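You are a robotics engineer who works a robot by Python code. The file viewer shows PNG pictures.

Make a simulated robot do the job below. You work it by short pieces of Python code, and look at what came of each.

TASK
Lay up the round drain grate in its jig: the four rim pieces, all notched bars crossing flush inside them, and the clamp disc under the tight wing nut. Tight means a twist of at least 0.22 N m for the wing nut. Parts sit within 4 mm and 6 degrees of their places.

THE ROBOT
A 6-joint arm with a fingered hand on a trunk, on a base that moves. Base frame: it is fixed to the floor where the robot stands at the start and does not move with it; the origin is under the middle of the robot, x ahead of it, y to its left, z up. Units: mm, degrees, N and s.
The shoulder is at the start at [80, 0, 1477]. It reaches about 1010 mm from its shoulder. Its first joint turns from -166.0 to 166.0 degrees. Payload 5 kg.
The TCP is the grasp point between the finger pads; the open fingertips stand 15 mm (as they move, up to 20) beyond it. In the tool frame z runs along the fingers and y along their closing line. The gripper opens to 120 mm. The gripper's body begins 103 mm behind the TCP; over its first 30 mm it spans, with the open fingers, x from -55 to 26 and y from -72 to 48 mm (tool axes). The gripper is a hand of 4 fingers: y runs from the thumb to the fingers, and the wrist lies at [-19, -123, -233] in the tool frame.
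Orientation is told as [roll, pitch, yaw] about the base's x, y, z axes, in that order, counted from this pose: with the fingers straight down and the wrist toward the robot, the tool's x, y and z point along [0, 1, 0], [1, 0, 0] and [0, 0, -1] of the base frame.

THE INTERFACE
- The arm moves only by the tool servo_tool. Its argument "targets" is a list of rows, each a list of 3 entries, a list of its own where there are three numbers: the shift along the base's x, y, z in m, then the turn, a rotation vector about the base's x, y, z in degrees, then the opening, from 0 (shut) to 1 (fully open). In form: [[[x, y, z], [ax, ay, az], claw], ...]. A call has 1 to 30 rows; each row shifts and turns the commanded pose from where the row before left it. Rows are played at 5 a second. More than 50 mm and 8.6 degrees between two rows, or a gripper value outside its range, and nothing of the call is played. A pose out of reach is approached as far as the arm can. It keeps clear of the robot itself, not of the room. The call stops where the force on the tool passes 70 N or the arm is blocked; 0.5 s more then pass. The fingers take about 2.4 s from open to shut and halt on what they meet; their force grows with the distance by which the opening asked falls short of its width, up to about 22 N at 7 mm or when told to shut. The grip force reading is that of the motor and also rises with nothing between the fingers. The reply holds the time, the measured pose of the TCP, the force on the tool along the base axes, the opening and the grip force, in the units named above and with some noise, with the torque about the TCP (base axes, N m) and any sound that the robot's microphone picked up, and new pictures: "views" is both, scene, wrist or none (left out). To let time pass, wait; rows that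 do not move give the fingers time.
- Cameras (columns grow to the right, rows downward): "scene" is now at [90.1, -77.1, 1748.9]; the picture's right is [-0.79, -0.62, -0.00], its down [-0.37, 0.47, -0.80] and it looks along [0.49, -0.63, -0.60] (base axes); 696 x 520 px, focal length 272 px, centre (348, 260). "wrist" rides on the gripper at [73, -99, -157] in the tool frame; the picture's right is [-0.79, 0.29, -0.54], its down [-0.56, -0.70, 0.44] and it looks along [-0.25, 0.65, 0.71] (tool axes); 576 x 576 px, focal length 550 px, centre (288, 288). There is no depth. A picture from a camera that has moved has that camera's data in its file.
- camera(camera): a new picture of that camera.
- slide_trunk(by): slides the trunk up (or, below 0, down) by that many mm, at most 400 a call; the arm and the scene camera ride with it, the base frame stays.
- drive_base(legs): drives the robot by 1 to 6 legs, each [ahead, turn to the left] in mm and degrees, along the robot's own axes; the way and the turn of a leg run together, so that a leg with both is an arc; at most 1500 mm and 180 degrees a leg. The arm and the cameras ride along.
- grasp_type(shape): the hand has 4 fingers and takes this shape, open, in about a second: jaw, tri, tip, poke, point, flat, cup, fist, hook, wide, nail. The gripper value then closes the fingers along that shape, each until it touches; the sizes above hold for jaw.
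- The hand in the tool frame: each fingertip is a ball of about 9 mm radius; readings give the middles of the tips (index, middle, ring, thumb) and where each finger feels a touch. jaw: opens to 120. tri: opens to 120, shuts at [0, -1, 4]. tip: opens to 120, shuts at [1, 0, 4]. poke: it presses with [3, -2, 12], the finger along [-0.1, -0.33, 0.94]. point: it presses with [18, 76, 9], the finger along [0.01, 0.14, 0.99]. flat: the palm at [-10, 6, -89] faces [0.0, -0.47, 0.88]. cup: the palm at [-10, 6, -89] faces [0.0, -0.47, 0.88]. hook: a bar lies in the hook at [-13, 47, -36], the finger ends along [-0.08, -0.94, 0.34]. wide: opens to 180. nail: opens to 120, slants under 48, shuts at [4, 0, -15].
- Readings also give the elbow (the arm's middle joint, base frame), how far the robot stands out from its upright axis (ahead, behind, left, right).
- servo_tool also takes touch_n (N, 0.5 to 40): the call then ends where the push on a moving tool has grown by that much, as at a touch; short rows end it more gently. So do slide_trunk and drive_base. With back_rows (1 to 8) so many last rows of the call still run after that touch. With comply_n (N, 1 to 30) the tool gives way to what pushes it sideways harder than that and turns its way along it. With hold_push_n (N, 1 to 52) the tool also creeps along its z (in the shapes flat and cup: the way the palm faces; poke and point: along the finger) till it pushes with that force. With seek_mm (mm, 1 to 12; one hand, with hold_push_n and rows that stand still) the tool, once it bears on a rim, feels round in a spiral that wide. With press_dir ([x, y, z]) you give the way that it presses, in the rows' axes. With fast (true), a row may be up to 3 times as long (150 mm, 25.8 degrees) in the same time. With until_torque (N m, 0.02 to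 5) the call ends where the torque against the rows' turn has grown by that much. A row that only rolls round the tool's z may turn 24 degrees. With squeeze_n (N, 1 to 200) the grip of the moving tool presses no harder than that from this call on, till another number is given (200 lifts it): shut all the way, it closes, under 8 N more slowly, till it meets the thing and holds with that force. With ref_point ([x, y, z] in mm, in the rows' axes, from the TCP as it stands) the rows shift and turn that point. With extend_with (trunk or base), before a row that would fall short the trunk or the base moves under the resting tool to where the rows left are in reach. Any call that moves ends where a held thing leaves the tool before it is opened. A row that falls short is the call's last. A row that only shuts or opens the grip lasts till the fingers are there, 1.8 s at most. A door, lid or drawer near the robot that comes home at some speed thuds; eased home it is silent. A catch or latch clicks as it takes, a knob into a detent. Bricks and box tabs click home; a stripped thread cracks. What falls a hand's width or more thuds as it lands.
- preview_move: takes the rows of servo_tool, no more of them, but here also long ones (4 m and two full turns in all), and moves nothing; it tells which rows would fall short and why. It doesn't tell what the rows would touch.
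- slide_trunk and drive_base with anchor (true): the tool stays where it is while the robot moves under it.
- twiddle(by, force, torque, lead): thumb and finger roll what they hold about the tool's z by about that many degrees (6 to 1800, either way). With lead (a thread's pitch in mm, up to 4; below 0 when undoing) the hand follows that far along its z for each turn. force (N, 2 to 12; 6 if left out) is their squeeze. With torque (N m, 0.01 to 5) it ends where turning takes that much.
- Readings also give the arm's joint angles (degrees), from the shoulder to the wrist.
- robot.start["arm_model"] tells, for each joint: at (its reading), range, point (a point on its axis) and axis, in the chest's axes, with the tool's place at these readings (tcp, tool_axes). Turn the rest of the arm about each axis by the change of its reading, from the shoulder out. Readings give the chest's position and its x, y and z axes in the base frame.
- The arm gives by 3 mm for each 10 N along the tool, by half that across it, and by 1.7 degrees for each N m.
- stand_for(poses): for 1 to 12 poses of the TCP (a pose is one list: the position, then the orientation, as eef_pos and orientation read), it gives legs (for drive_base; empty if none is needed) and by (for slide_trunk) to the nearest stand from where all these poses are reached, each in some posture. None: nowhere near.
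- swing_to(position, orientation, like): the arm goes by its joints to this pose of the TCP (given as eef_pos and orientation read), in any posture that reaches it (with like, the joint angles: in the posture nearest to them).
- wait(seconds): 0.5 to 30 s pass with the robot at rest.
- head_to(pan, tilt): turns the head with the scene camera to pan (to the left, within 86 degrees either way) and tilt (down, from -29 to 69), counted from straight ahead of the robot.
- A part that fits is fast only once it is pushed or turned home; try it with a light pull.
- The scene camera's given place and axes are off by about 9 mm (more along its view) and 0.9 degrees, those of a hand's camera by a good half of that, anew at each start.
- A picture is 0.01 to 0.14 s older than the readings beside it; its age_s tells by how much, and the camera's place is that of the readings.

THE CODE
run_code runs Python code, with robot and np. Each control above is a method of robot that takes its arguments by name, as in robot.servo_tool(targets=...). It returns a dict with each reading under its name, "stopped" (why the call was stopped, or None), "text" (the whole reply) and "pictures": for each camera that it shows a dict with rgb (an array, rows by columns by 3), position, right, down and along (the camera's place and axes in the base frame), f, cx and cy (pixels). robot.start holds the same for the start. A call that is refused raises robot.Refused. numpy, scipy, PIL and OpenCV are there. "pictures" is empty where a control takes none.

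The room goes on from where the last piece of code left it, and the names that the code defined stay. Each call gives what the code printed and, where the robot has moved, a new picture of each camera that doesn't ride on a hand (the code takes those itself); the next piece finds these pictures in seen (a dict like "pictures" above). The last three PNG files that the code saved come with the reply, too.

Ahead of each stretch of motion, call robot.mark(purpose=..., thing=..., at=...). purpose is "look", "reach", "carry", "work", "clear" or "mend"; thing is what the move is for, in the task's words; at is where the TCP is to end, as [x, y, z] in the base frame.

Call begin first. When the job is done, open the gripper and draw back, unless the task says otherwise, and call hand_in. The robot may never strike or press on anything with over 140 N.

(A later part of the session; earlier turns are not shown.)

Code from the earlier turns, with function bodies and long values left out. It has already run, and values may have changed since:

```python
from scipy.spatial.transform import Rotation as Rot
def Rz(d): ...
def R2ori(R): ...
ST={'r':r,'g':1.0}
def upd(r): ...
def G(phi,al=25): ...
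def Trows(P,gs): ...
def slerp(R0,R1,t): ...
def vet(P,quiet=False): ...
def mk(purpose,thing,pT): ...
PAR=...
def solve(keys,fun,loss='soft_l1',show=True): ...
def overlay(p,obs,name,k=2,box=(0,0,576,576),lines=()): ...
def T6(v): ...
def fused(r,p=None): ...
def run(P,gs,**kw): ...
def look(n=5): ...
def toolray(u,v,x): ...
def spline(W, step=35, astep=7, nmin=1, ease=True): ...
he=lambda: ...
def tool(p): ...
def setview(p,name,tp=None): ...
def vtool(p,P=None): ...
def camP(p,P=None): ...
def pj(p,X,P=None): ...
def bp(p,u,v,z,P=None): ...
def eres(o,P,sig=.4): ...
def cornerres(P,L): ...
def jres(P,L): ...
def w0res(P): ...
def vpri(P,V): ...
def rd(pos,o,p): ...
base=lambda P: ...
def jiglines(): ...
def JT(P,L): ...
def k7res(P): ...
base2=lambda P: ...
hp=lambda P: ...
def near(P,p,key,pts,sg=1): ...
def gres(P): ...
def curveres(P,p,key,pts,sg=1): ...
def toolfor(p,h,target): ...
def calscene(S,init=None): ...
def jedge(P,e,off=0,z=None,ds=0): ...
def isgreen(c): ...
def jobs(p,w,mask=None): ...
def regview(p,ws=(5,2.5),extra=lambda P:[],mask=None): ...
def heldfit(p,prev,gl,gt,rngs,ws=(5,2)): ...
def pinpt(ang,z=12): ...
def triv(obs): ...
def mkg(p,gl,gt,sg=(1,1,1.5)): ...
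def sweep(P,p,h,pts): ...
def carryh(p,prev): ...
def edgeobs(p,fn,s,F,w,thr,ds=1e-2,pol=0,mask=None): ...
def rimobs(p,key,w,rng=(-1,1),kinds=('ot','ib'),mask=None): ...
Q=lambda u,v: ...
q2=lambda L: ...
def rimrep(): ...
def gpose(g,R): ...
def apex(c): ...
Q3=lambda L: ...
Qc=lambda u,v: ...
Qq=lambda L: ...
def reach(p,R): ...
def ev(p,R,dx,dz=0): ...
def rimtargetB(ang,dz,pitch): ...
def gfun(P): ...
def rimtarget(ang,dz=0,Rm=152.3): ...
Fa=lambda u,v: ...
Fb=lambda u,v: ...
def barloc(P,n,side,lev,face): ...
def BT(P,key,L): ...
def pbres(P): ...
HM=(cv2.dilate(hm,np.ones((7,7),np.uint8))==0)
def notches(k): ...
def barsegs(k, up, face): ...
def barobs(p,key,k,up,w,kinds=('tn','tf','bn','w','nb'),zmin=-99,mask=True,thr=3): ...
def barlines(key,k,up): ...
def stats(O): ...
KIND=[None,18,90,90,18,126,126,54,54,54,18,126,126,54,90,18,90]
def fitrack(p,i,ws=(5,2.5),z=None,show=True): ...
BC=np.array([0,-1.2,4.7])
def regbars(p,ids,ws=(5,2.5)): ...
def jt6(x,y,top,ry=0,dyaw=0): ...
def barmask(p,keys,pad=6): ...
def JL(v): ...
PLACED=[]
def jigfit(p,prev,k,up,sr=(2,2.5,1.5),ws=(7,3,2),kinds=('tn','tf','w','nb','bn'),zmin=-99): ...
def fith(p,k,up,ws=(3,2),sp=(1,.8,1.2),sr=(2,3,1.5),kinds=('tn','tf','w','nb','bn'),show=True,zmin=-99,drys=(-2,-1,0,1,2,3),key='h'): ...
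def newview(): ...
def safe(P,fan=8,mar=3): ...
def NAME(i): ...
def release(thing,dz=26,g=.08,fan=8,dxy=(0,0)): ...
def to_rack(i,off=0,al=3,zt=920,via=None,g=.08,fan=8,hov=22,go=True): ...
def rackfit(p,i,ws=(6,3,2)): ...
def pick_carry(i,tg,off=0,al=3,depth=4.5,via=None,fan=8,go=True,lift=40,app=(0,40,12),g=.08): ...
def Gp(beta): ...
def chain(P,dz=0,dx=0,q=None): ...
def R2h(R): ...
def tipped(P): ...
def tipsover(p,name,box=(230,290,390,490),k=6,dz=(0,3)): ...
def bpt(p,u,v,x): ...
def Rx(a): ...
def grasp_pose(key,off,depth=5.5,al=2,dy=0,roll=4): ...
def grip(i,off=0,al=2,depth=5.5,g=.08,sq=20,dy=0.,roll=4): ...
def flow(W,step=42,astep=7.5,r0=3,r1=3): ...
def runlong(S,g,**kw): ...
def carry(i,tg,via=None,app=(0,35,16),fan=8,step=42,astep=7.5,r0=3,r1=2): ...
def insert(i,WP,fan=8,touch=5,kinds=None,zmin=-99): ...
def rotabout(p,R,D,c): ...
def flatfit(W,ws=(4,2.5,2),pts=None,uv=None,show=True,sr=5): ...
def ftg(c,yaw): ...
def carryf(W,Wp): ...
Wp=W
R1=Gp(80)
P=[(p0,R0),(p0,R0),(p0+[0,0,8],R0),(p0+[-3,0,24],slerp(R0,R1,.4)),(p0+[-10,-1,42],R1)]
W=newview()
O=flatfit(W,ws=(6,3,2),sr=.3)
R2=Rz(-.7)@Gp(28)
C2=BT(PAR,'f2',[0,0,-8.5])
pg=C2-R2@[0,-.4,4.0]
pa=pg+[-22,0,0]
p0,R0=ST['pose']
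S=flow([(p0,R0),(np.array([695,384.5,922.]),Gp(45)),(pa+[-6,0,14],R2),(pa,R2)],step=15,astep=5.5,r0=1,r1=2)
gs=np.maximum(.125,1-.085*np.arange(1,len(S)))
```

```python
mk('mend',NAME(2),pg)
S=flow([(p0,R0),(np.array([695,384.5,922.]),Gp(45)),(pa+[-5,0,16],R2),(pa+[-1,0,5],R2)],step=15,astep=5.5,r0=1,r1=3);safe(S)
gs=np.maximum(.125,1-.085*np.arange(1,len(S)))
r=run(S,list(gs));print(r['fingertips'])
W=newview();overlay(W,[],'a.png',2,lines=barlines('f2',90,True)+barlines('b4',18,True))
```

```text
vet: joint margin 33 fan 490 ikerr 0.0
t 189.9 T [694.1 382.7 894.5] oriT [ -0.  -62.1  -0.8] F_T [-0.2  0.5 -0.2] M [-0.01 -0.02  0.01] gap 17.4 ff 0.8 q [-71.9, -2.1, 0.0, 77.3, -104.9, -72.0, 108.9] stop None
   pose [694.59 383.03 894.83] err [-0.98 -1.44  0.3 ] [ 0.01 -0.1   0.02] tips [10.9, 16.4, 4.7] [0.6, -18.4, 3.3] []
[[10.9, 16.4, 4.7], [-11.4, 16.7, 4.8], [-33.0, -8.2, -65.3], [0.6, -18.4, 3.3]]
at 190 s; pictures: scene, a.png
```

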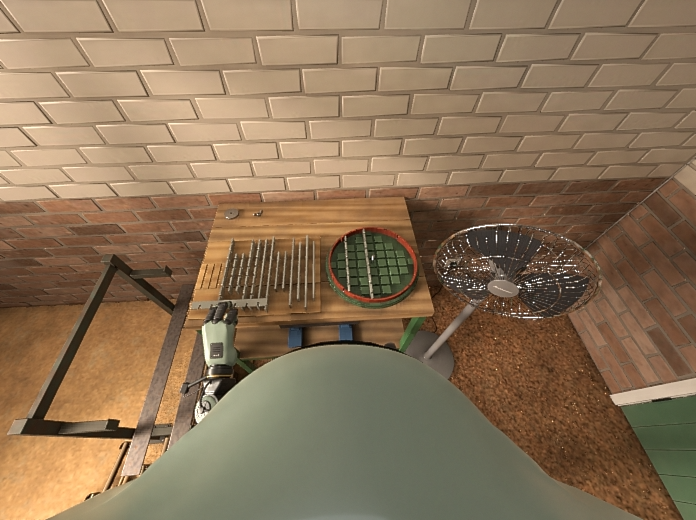

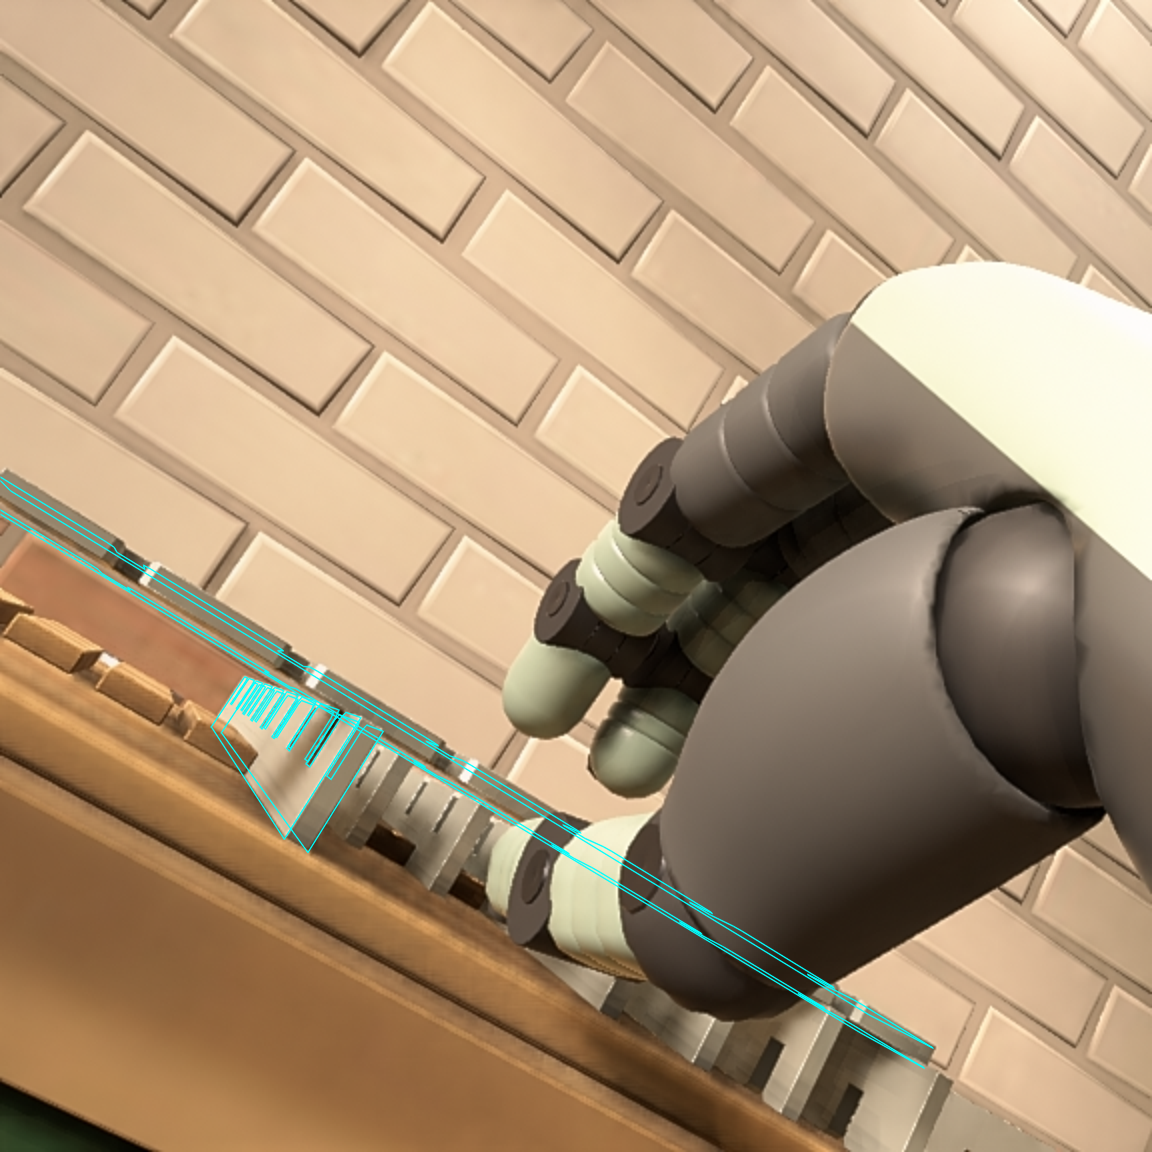

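```python
p0,R0=vtool(W);pg=np.array([718.2,384.4,890.6])
P=[(p0,R0),(pg+[-20,0,1],R2),(pg+[-13,0,0],R2),(pg+[-6,0,0],R2),(pg+[-1.5,0,0],R2),(pg,R2)];safe(P)
r=run(P,[.125]*5,touch_n=2.5);print(r['fingertips'])
W=newview();PAR['f2']=ftg([725.6,384.4,886.75],-90.7);overlay(W,[],'a.png',2,lines=barlines('f2',90,True)+barlines('b4',18,True))
```

```text
vet: joint margin 43 fan 496 ikerr 0.0
t 191.3 T [717.7 384.6 891.7] oriT [  0.2 -62.   -0.8] F_T [-0.9 -0.7  0.7] M [-0.01  0.01  0.01] gap 14.2 ff 0.0 q [-68.5, -0.2, 0.0, 74.5, -106.4, -69.0, 110.7] stop None
   pose [718.16 385.15 891.4 ] err [-0.04  0.75  0.8 ] [ 0.   -0.02  0.11] tips [10.9, 16.4, 4.7] [0.1, -16.0, 3.5] []
[[10.9, 16.4, 4.7], [-10.9, 16.7, 4.5], [-31.6, -7.2, -65.6], [0.1, -16.0, 3.5]]
at 191 s; pictures: scene, a.png
```

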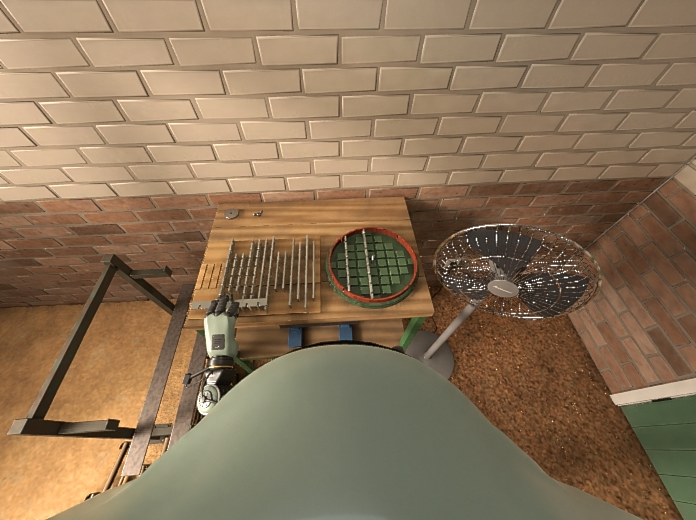

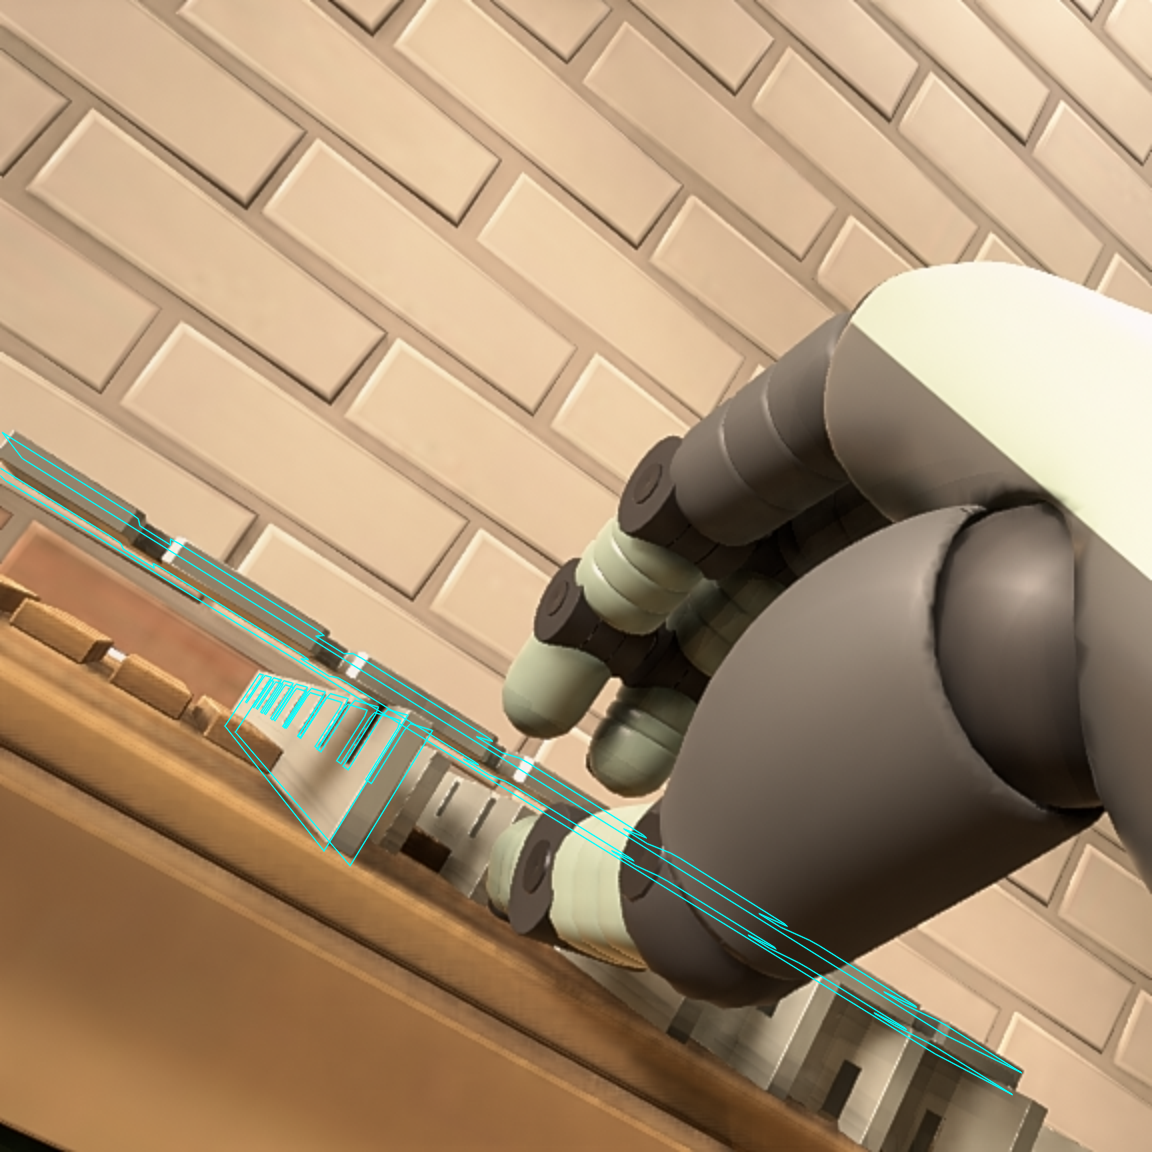

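```python
p0,R0=vtool(W);pg=p0+[1.8,-.6,-1]
P=[(p0,R0),(pg,R0),(pg+[0,0,1],R0),(pg+[0,0,3],R0),(pg+[0,0,5],R0),(pg+[0,0,7],R0),(pg+[0,0,10],R0),(pg+[0,0,14],R0)]
r=run(P,[.125,0,0,0,0,0,0],squeeze_n=20);print(r['fingertips'])
W=newview();t,R=vtool(W)
Rb=R@np.array([[-1,0,0],[0,1,0],[0,0,-1.]]).T
PAR['h']=np.r_[t+R@[0,-1.2,4.2-10],R2h(Rb)];print(PAR['h'])
overlay(W,[],'a.png',2,lines=barlines('h',90,True))
```

```text
t 193.2 T [719.4 384.9 902.5] oriT [ -0.  -61.8  -0.6] F_T [-0.  -0.2 -1.8] M [0.01 0.   0.01] gap 3.8 ff 19.8 q [-68.2, -1.0, 0.0, 77.6, -105.5, -68.1, 108.4] stop None
   pose [719.51 384.53 902.45] err [-0.46 -0.02 -1.94] [-0.02  0.13  0.02] tips [9.7, 8.4, 4.3] [-0.1, -10.5, 3.1] ['touch: [[9.9, 2.6, 3.7], [-11.8, 2.1, 2.9], -, [0.0, -2.4, 2.3]]']
[[9.7, 8.4, 4.3], [-11.9, 8.0, 4.2], [-31.9, -8.2, -72.8], [-0.1, -10.5, 3.1]]
[713.82 384.59 904.13  61.89  -0.03 -90.56]
at 193 s; pictures: scene, a.png
```

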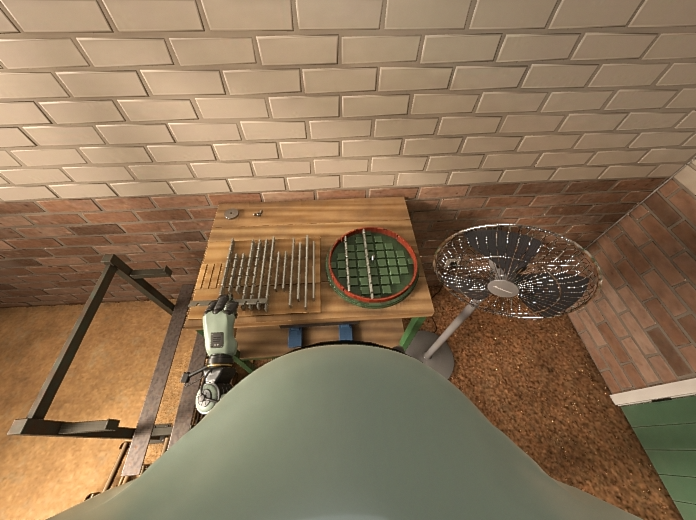

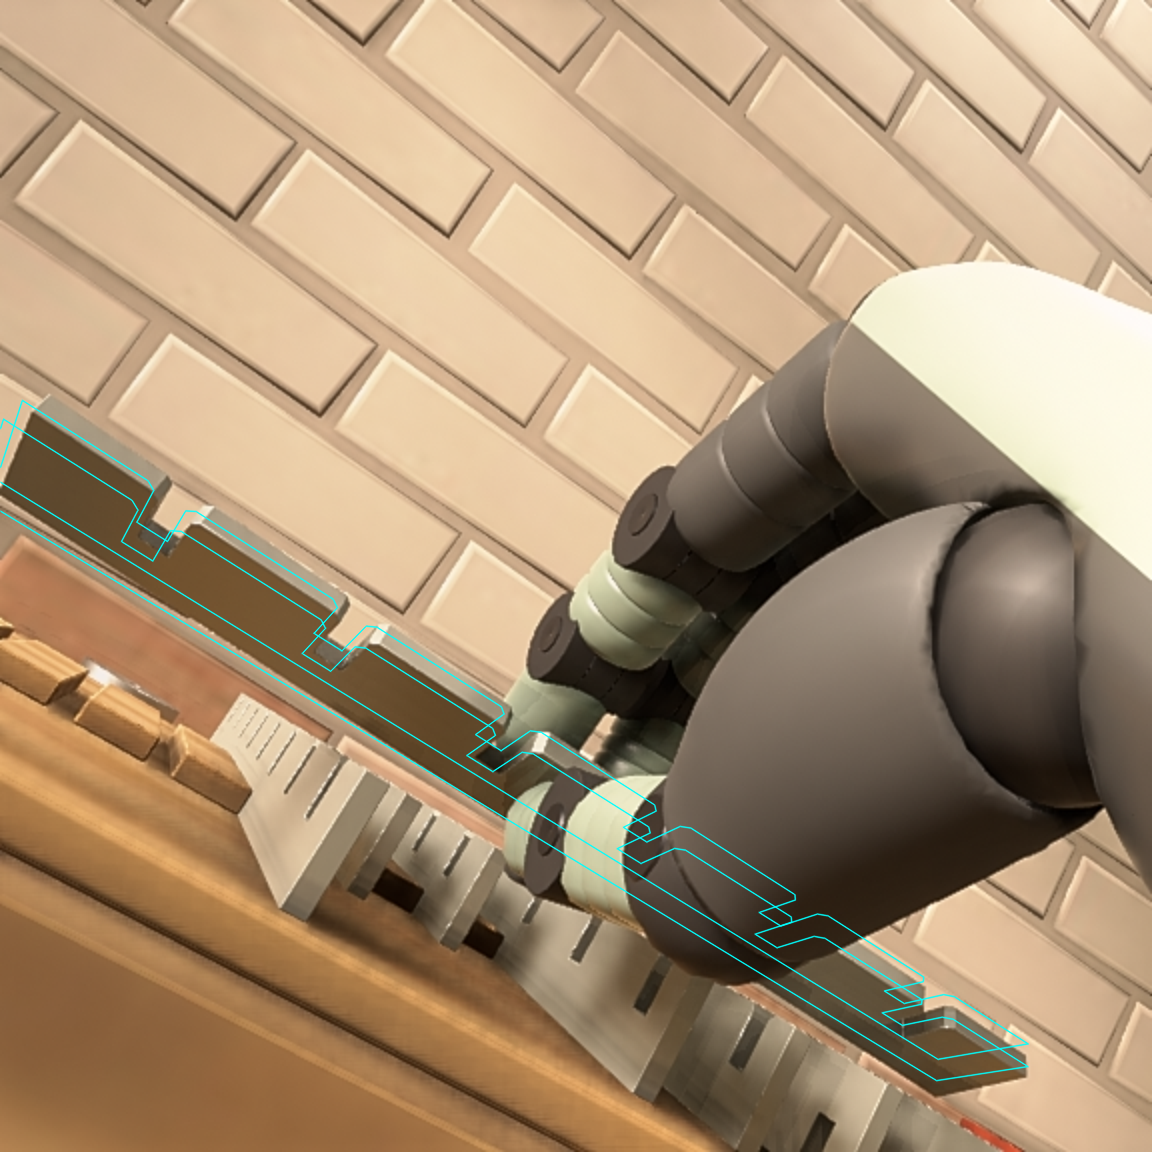

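```python
pts=np.array([[-117,2.45,0],[-117,-2.45,0],[-94.5,2.45,0],[-85.5,2.45,0],[-49.5,2.45,0],[117,-2.45,0],[117,-2.45,-25]])
uv=np.array([[50,394],[33,413],[170,477],[214,508],[386,626],[1027,1076],[939,1095]])/2
h0=PAR['h'].copy()
solve(['h'],lambda P:[(pj(W,BT(P,'h',pts),P)-uv)/1.,(P['h']-h0)/5])
for w in(3,2):
    O=barobs(W,'h',90,True,w,('tn','tf','w','nb','bn','e'))
    solve(['h'],lambda P:[eres(o,P) for o in O]+[(P['h']-h0)/5])
Rh,th_=T6(PAR['h']);t,R=vtool(W);print(stats(O),Rh.T@(t+R@BC-th_),Rot.from_matrix(Rb.T@Rh).as_rotvec(degrees=True))
overlay(W,O,'a.png',2,lines=barlines('h',90,True))
tg=jt6(0,-85,922,dyaw=-180)
pt,Rt=toolfor(W,PAR['h'],tg);print(pt,R2ori(Rt))
Wp_=[(t,R),(t+[5,0,28],R),(np.array([770,360,965.]),Gp(60)),(np.array([830,250,965.]),G(-15,0)),(np.array([870,-20,965.]),G(-70,0)),(pt+[0,30,36],Rt),(pt,Rt)]
S=flow(Wp_,step=42,astep=7.5,r0=2,r1=2);vet(S);print(len(S));chain(S)
```

```text
h [716.74 382.8  905.05  59.39   1.58 -92.43] +- [0.83 0.27 0.24 1.45 0.16 0.56]
cost 2.945069055794877 20
h [715.96 382.69 904.94  58.23   1.67 -91.96] +- [0.25 0.09 0.05 0.23 0.03 0.15]
cost 21.717904343896933 171
h [715.79 382.61 904.92  58.29   1.66 -91.85] +- [0.24 0.09 0.05 0.23 0.03 0.15]
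cost 16.388381918985417 168
[('tn', 36, 0.1, 0.32), ('tf', 34, -0.11, 0.17), ('w', 17, 0.26, 0.68), ('nb', 6, -0.44, 0.79), ('bn', 55, 0.04, 0.1), ('e', 14, -0.15, 0.26)] [-1.88 -1.11 -9.22] [-3.58  0.27 -1.47]
[ 862.62 -170.54  917.55] [ -0.31  -3.57 -88.89]
vet: joint margin 11 fan 49 ikerr 0.0
24
    [720. 385. 902.] [ -68.   -1.   78. -105.  -68.  108.] e0 m47 [ 317.   77. 1020.]
    [738. 377. 941.] [-65.  -3.  94. -89. -61.  89.] e0 m53 [ 311.   63. 1019.]
    [770. 360. 965.] [-54.   1. 109. -51. -65.  52.] e0 m38 [ 334.   86. 1021.]
    [810. 287. 965.] [-39.  10. 111. -31. -84.  39.] e0 m31 [ 391.  112. 1033.]
    [838. 197. 965.] [-28.  16. 107. -27. -96.  40.] e0 m19 [ 438.  109. 1046.]
    [854.  87. 965.] [ -18.   18.  104.  -33. -101.   50.] e0 m14 [ 458.   89. 1051.]
    [870. -22. 965.] [  -8.   23.   96.  -37. -104.   60.] e0 m11 [ 495.   63. 1067.]
    [ 863. -144.  950.] [   2.   26.   87.  -42. -103.   70.] e0 m12 [ 515.   27. 1078.]
    [ 863. -171.  918.] [  5.  25.  82. -40. -97.  71.] e0 m18 [ 510.   17. 1076.]
at 193 s; pictures: a.png
```

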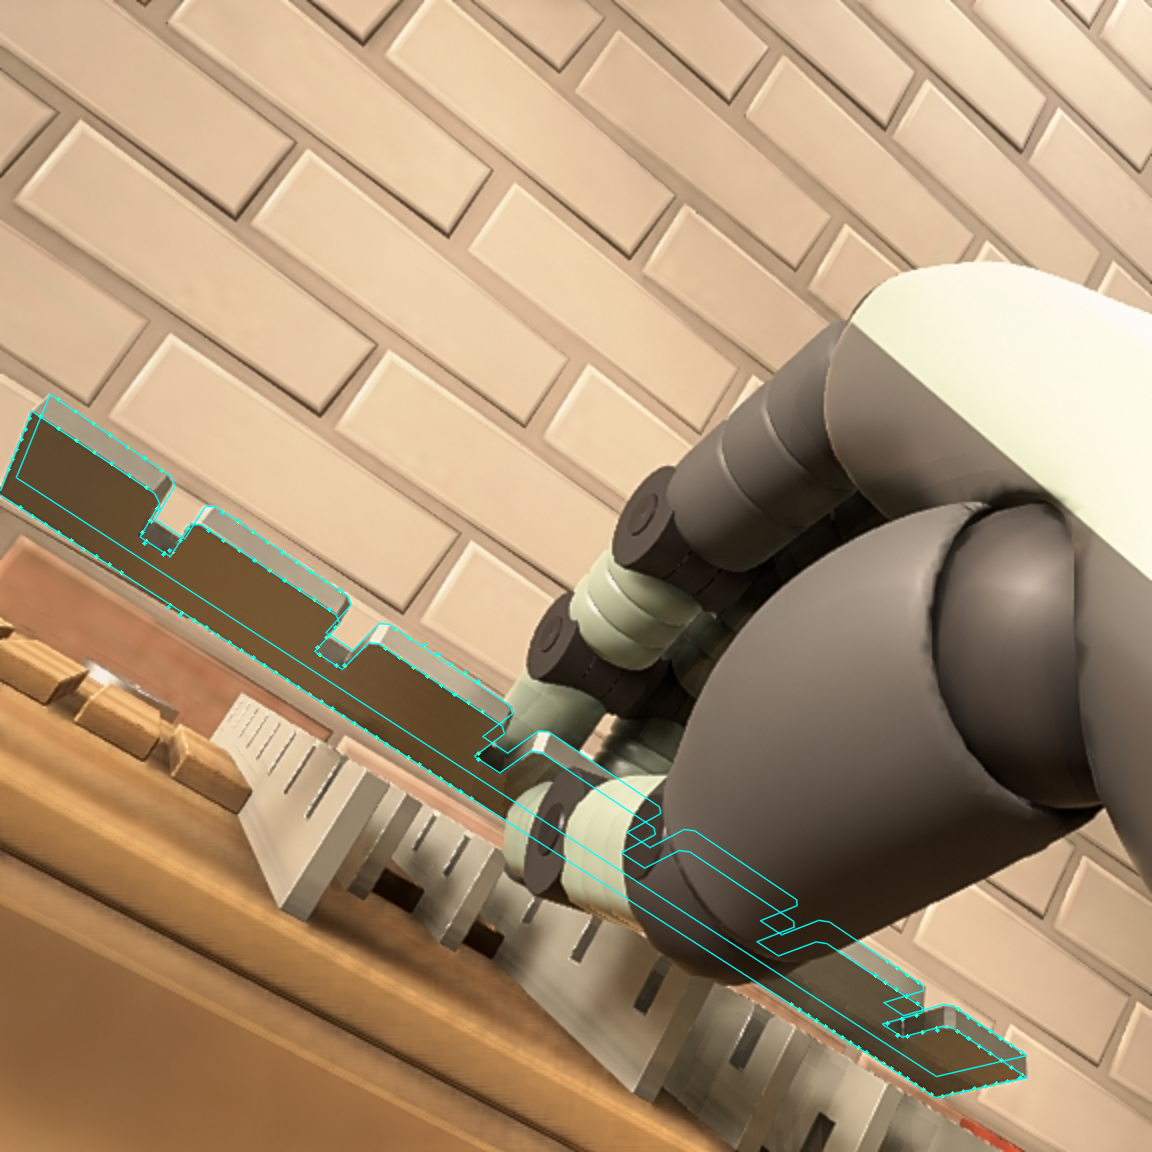

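```python
mk('carry',NAME(2),pt-[0,5,30]);safe(S)
Wg=W;r=run(S,[0]*(len(S)-1))
W=newview();O=jigfit(W,Wg,90,True,ws=(3,2));overlay(W,O+W['jo'],'a.png',2,lines=barlines('h',90,True))
```

```text
vet: joint margin 11 fan 49 ikerr 0.0
t 198.4 T [ 863.9 -169.9  918.5] oriT [ -0.4  -3.7 -89.1] F_T [ 0.5 -0.2 -2. ] M [ 0.01 -0.02 -0.01] gap 1.9 ff 19.4 q [4.6, 25.7, 0.0, 81.7, -40.6, -97.4, 71.2] stop None
   pose [ 863.83 -170.19  918.54] err [1.21 0.35 0.99] [-0.22  0.11 -0.18] tips [9.7, 8.4, 4.3] [-0.1, -10.5, 3.1] ['touch: [[10.1, 1.8, 5.1], [-10.6, 1.7, 3.2], -, [0.0, -2.3, 3.4]]']
reg [ 0.12 -0.48 -0.13 -0.    0.01  0.01] [(45, 0.01, 0.4), (75, -0.2, 1.03)]
h [ 862.15 -170.37  922.97    0.33    0.51  180.43] d [0.12 0.47 0.11 0.11 0.62 0.98] grip in bar [-1.67 -0.63 -9.35] sc 185 [('tn', 36, 0.16, 0.11), ('tf', 33, -0.44, 0.16), ('w', 19, 0.03, 0.23), ('nb', 7, 0.03, 0.01), ('bn', 58, 0.02, 0.05)]
in jig [  1.46 -84.62 922.97   0.33   0.51 180.81]
at 198 s; pictures: scene, a.png
```

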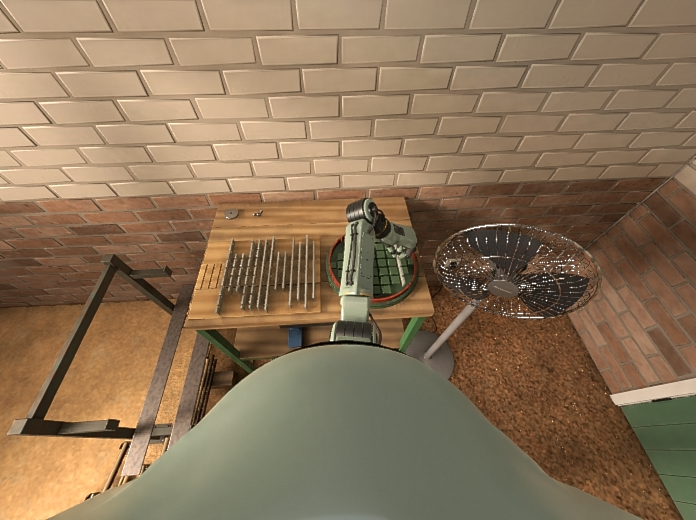

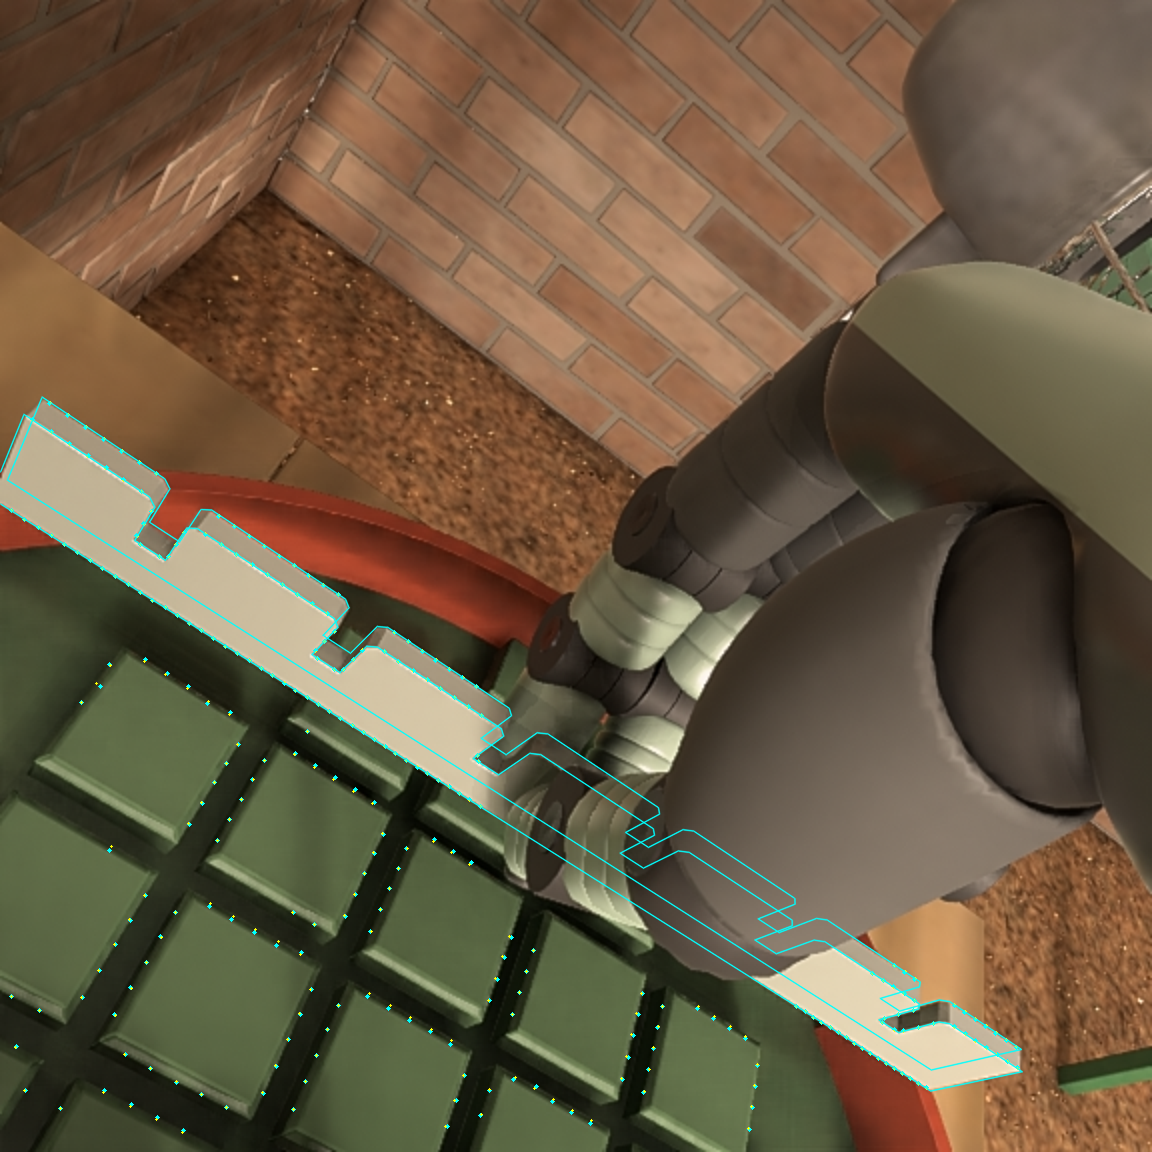

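```python
W=insert(2,[jt6(0,y,z,dyaw=180) for y,z in[(-85.5,912),(-87,905),(-89.3,900),(-89.7,896),(-89.7,893),(-89.7,890),(-89.7,888)]],touch=4)
```

```text
vet: joint margin 17 fan 47 ikerr 0.0
t 200.7 T [ 862.1 -176.9  886.4] oriT [ -0.9  -3.3 -89.5] F_T [-0.2 -0.1 -1.1] M [-0.02  0.    0.01] gap 2.0 ff 19.7 q [5.3, 25.5, 0.0, 77.3, -39.8, -94.1, 73.9] stop stopped in row 7: the force on the tool changed by as much as was asked; the commanded pose now lies on the row's line, as far along as the tool got
   pose [ 862.4  -175.91  887.46] err [-0.01 -0.17  4.04] [ 0.19 -0.13  0.35] tips [12.4, 8.0, 3.5] [-0.1, -10.5, 3.1] ['touch: [[11.9, 1.7, 3.5], [-11.8, 0.9, 3.1], -, [-0.7, -4.0, 4.6]]', "stopped in row 7: the force on the tool changed by as much as was asked; the commanded pose now lies on the row's line, as far along as the tool got"]
reg [-0.23 -0.06  0.42 -0.01  0.02 -0.01] [(42, -0.05, 0.15), (55, -0.22, 1.0)]
h [ 860.61 -175.24  892.52    0.16   -1.28  179.74] d [ 0.2   0.46  0.05  0.34 -1.38 -0.22] grip in bar [-1.7  -0.23 -9.36] sc 128 [('tn', 35, 0.12, 0.1), ('tf', 33, -0.36, 0.09), ('w', 18, -0.0, 0.24), ('nb', 7, 0.12, 0.08)]
in jig [ -0.05 -89.5  892.52   0.16  -1.28 180.12]
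at 201 s; pictures: scene, a.png
```

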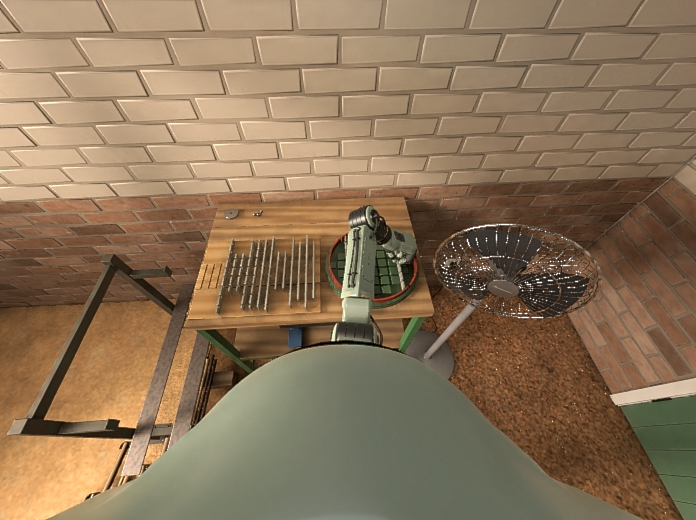

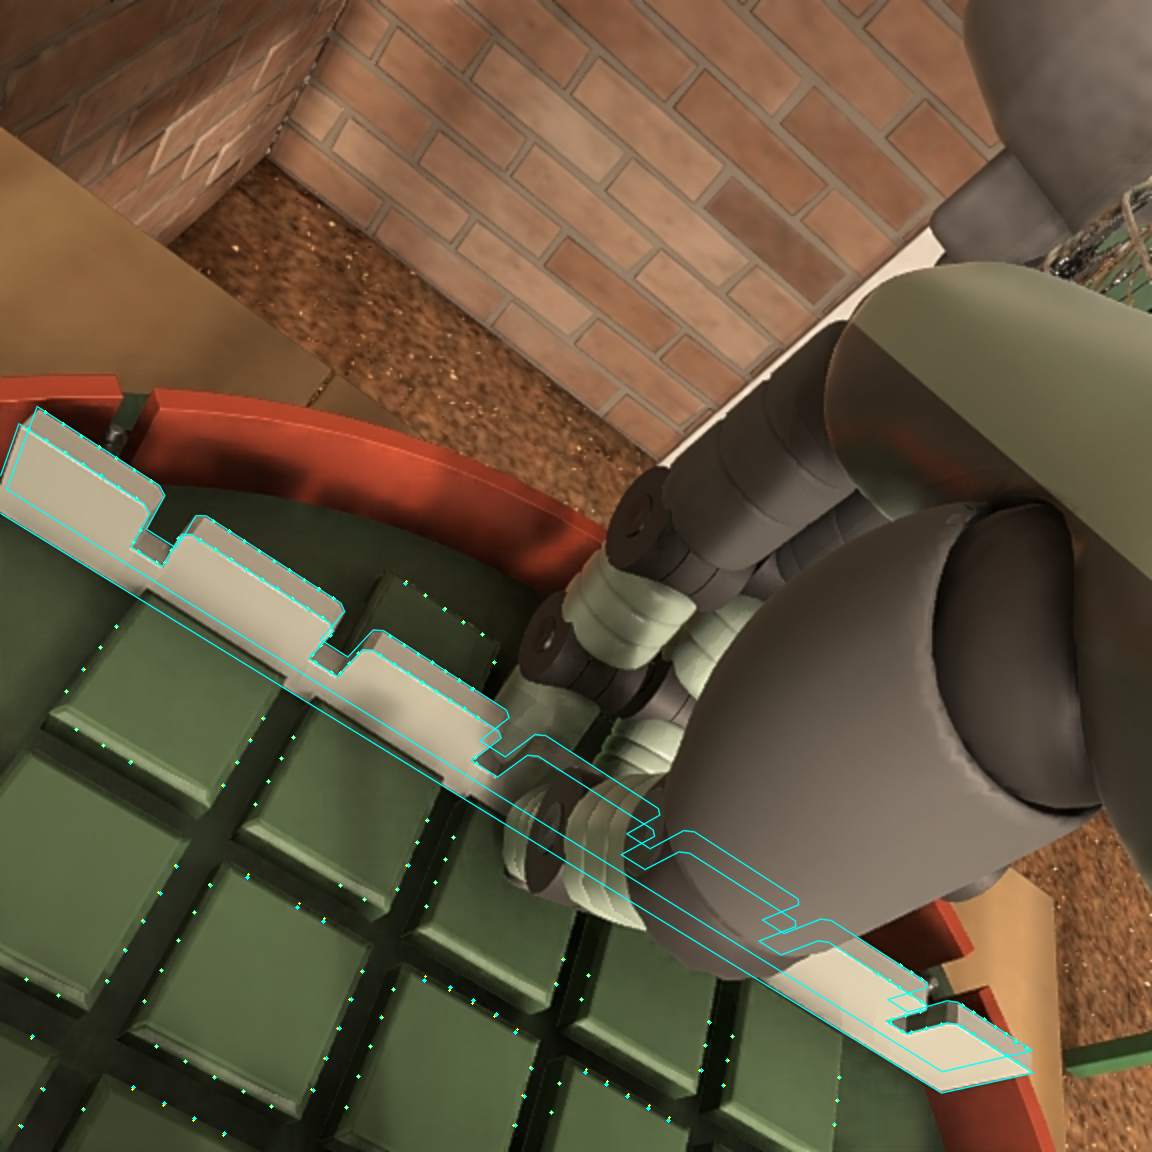

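```python
def release(thing,dz=30,g=.075,fan=8,dxy=(0,0),wait=1):
    p0,R0=vtool(ST['w']);P=[(p0,R0)]*(1+wait)+[(p0+[0,0,8],R0),(p0+[dxy[0]*.3,dxy[1]*.3,dz*.75],R0),(p0+[dxy[0],dxy[1],dz],R0)]
    safe(P,fan,1);mk('clear',thing,P[-1][0]);return run(P,[g]*(len(P)-1))
def placedfit(W,key,k,up,ws=(5,2.5,2),zmin=-14):
    b0=PAR[key].copy()
    for w in ws:
        O=barobs(W,key,k,up,w,('tn','tf','w','nb') if up else ('tn','tf','e'),zmin=zmin)
        solve([key],lambda P:[eres(o,P) for o in O]+[(P[key]-b0)/[2,.7,3,1,1,.3]],show=False)
    print(key,JL(PAR[key]),stats(O));return O
PAR['R90']=jt6(0,-90,888.7);PLACED.append(('R90',90))
release(NAME(2),dz=34)
W=newview();regview(W,mask=barmask(W,PLACED)&(HM>0));O=placedfit(W,'R90',90,True)
overlay(W,O,'a.png',2,lines=barlines('R90',90,True))
```

```text
vet: joint margin 17 fan 44 ikerr 0.0
t 202.6 T [ 861.3 -175.   921.7] oriT [ -0.9  -3.3 -89.5] F_T [ 0.2 -0.  -0.7] M [ 0.01  0.01 -0.01] gap 8.0 ff 0.1 q [5.2, 26.1, 0.0, 81.9, -40.2, -98.2, 70.5] stop None
   pose [ 861.71 -174.73  921.62] err [-0.47  1.24 -0.27] [ 0. -0. -0.] tips [11.0, 12.9, 5.2] [-0.2, -14.5, 3.9] []
reg [ 0.07 -0.26  0.24  0.    0.01  0.  ] [(49, -0.18, 0.15), (36, -0.26, 1.03)]
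R90 [ -0.77 -90.19 888.41   0.25   0.02   0.03] [('tn', 36, -0.13, 0.11), ('tf', 36, 0.35, 0.09), ('w', 25, 0.01, 0.16), ('nb', 10, -0.07, 0.06)]
at 203 s; pictures: scene, a.png
```

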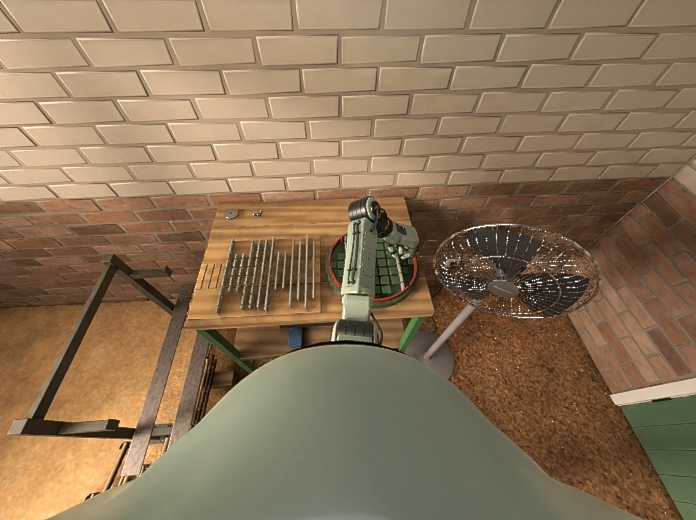

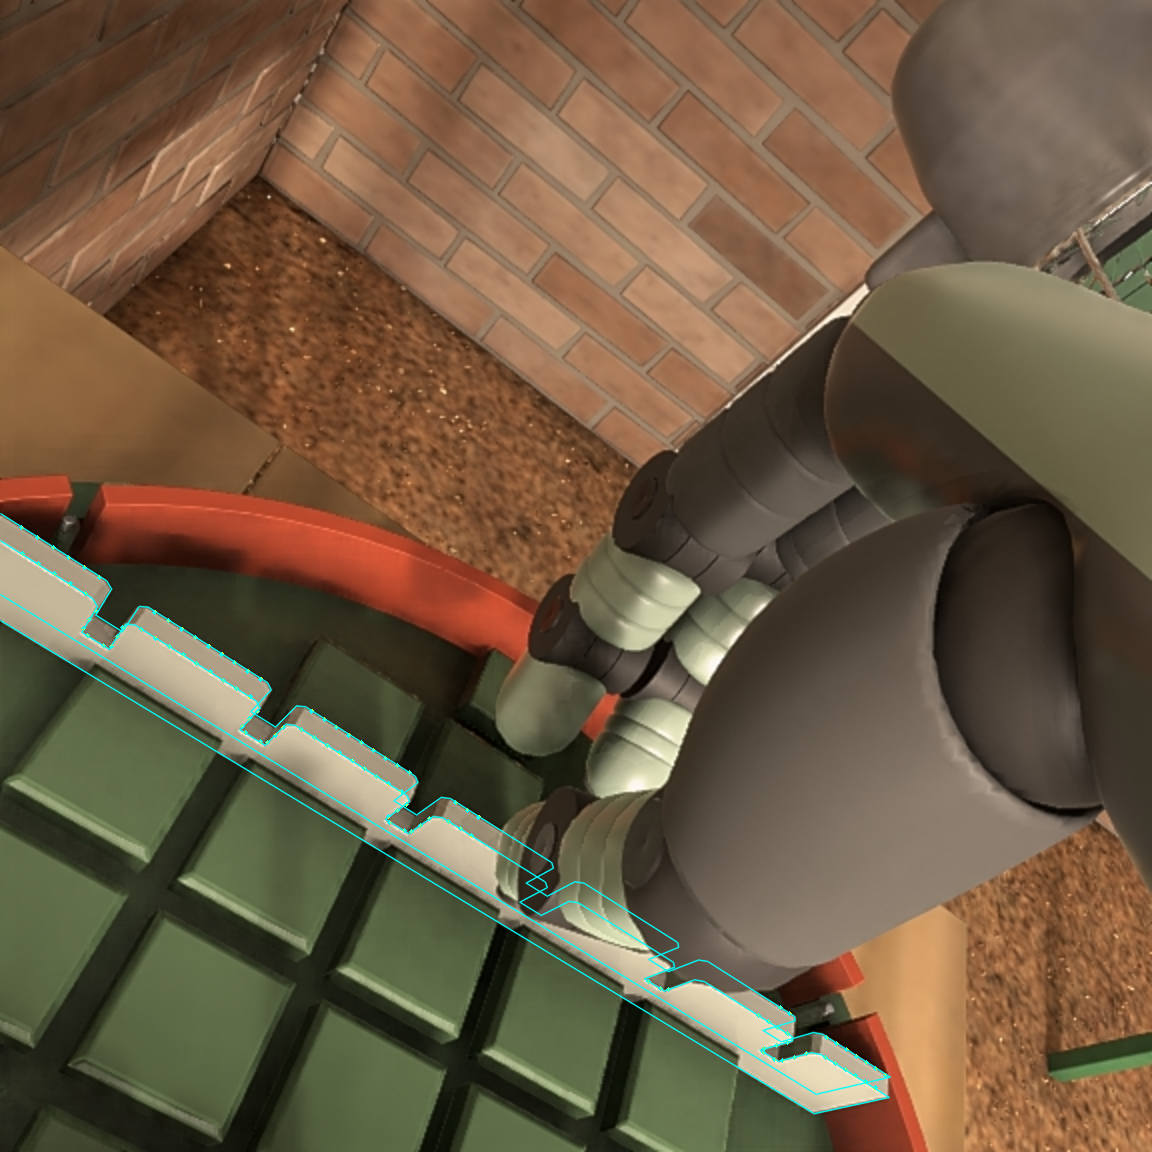

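```python
for i in range(7,17): PAR['b%d'%i]=np.array([848.45-.17*(i-4),421.3-25.0*(i-4),884.3,0,0,-.39])
PAR['b4']=np.array([848.45,421.3,884.3,0,0,-.39])
def phi_of(R): return np.degrees(np.arctan2(R[1,1],R[0,1]))
def mids(p0,R0,p1,R1,z,fr=(.33,.66)):
    a,b=phi_of(R0),phi_of(R1);out=[]
    for f in fr:
        T0=Rz(-a)@R0;T1=Rz(-b)@R1;p=p0+(p1-p0)*f;out.append((np.r_[p[:2],z],Rz(a+(b-a)*f)@slerp(T0,T1,f)))
    return out
def to_rack(i,off=0,al=2,z=936,g=.07,fan=8,hov=21,go=True,dy=2):
    p0,R0=ST['pose']
    pg,Rg=grasp_pose('b%d'%i,off,5.5,al,dy,0);ph=pg+[0,0,hov]
    M=mids(p0,R0,ph,Rg,z,(.15,.4,.65,.9));M[-1][0][2]=min(z,922)
    S=flow([(p0,R0)]+M+[(ph,Rg)],step=47,astep=8.2,r0=1,r1=2)
    safe(S,fan,2);print(len(S))
    if not go: return
    mk('reach',NAME(i),pg)
    r=run(S,[g]*(len(S)-1))
    W=newview();O=rackfit(W,i)
    overlay(W,O,'a.png',2,lines=barlines('b%d'%i,KIND[i],i<=8)+(barlines('b%d'%(i+1),KIND[i+1],i<8) if i<16 else []));return W
W=to_rack(4,off=-18,al=3)
```

```text
vet: joint margin 17 fan 45 ikerr 0.0
25
t 207.8 T [831.3 424.4 904.7] oriT [-3.1 -0.1 89.6] F_T [ 0.2 -0.1  0.1] M [-0.04 -0.01  0.03] gap 7.8 ff 0.1 q [-29.2, 32.5, 0.0, 69.6, 32.0, -82.9, -63.9] stop None
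   pose [831.12 424.68 905.06] err [0.9  0.05 0.57] [ 0.05  0.01 -0.02] tips [11.0, 12.9, 5.2] [-0.2, -14.5, 3.9] []
b4 [848.24 422.66 884.2    0.19   0.01  -0.39] d [-0.21  1.36 -0.1   0.19  0.01 -0.  ] sc 188 [('tn', 45, -0.06, 0.19), ('tf', 46, 0.13, 0.24), ('w', 28, -0.11, 0.17), ('nb', 10, -0.16, 0.18)]
at 208 s; pictures: scene, a.png
```

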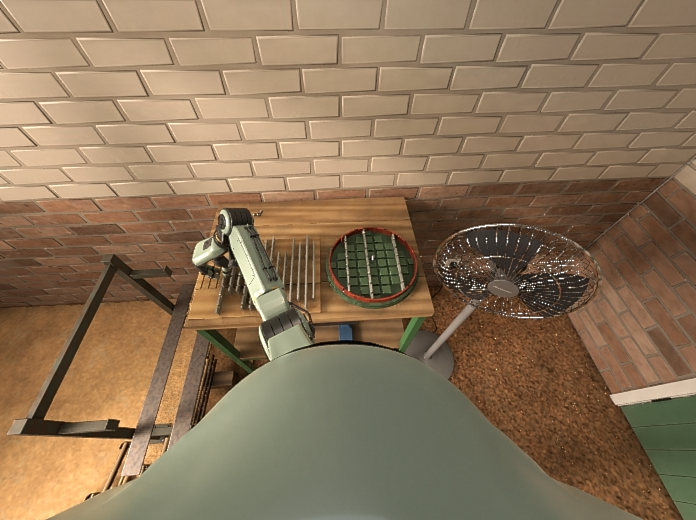

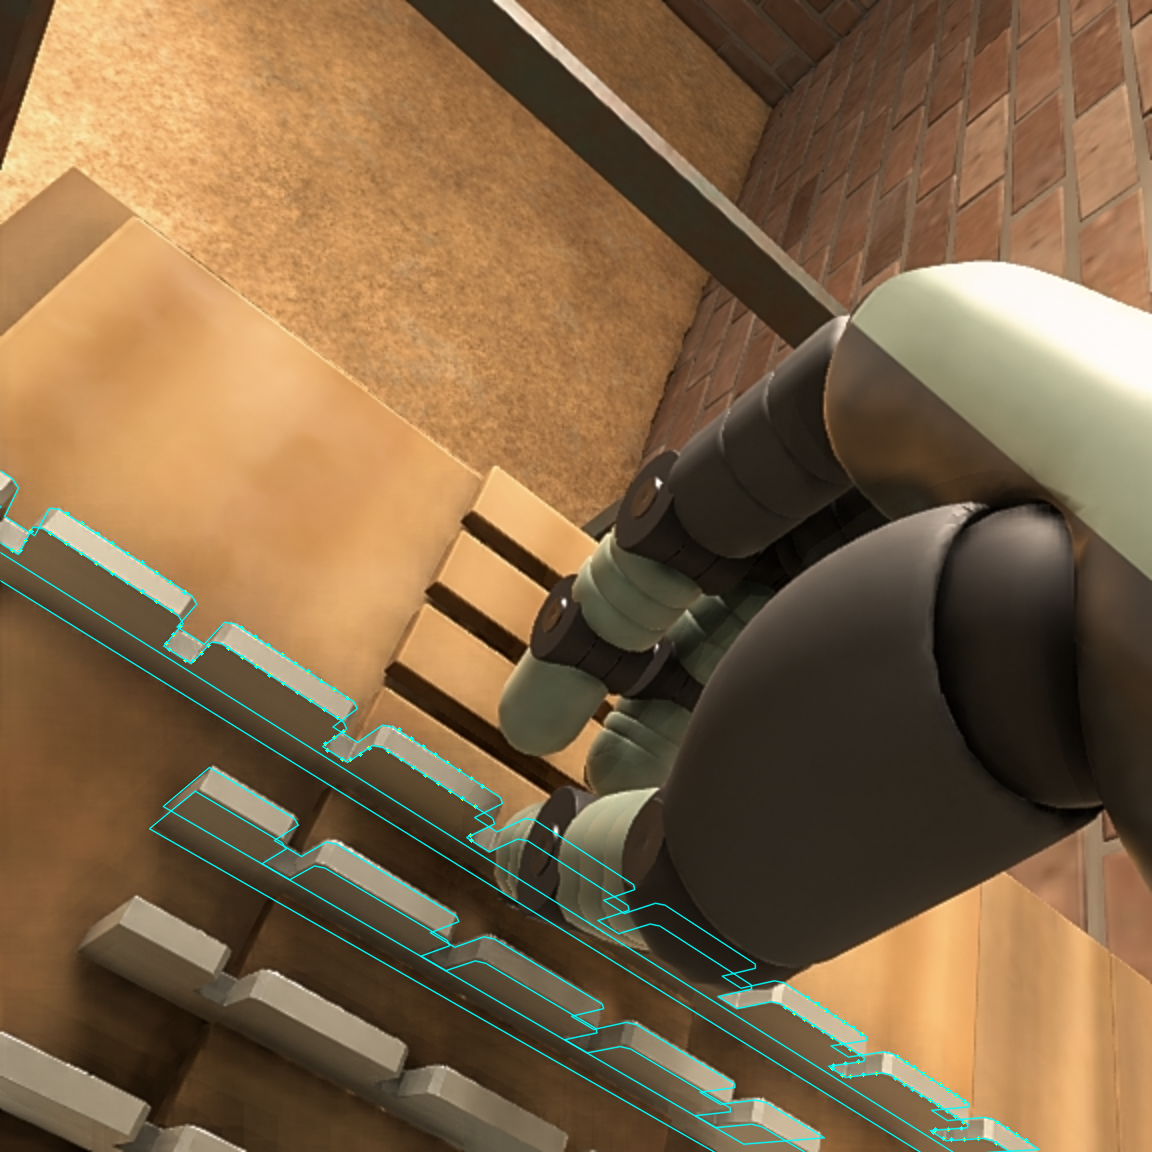

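```python
def lift(i,tgt,zs=(2.5,8,19,34,48,57,60)):
    Wp=ST['w'];p0,R0=vtool(Wp);mk('carry',NAME(i),tgt)
    P=[(p0,R0)]+[(p0+[0,0,z],R0) for z in zs];safe(P,8,1)
    r=run(P,[0]*len(zs));W=newview()
    assert r['stopped'] is None
    carryh(W,Wp);O=fith(W,KIND[i],i<=8,sr=(3,2,1.5),kinds=('tn','tf','w','nb','bn','e'))
    overlay(W,O,'a.png',2,lines=barlines('h',KIND[i],i<=8)+(barlines('b%d'%(i+1),KIND[i+1],i<8) if i<16 else []));return W
W=grip(4,off=-18,al=3,g=.07,dy=1,roll=0)
r=ST['r'];assert r['finger_force']>15 and sum(x is not None for x in r['touch'])>=3
W=lift(4,JT(PAR,[18,-18,17]))
```

```text
vet: joint margin 32 fan 419 ikerr 0.0
t 209.7 T [831.2 425.1 882.7] oriT [-3.  -0.1 89.4] F_T [0.2 0.8 0.2] M [-0.01 -0.    0.04] gap 0.5 ff 14.0 q [-29.3, 32.0, 0.0, 66.7, 32.3, -79.9, -65.6] stop None
   pose [830.68 424.92 882.57] err [ 0.67 -0.08 -0.84] [ 0.14  0.05 -0.13] tips [11.1, 7.2, 3.6] [0.6, -5.2, 1.3] ['touch: [[10.3, 0.2, 2.5], [-11.9, 0.5, 2.7], -, [-0.1, -4.3, 0.0]]']
[[11.1, 7.2, 3.6], [-12.8, 7.7, 4.3], [-33.2, -8.1, -68.2], [0.6, -5.2, 1.3]]
h [848.88 423.52 884.18  -4.01   0.03   0.26] d [ 0.64  0.86 -0.02 -4.2   0.02  0.65] grip in bar [-17.97   0.73  -6.29] sc 179 [('tn', 43, 0.02, 0.13), ('tf', 44, 0.19, 0.17), ('w', 29, -0.05, 0.27), ('nb', 10, -0.25, 0.18)]
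Traceback (most recent call last):
  File "code155", line 9, in <module>
    r=ST['r'];assert r['finger_force']>15 and sum(x is not None for x in r['touch'])>=3
                     ^^^^^^^^^^^^^^^^^^^^^^^^^^^^^^^^^^^^^^^^^^^^^^^^^^^^^^^^^^^^^^^^^^
AssertionError
at 210 s; pictures: scene, a.png
```

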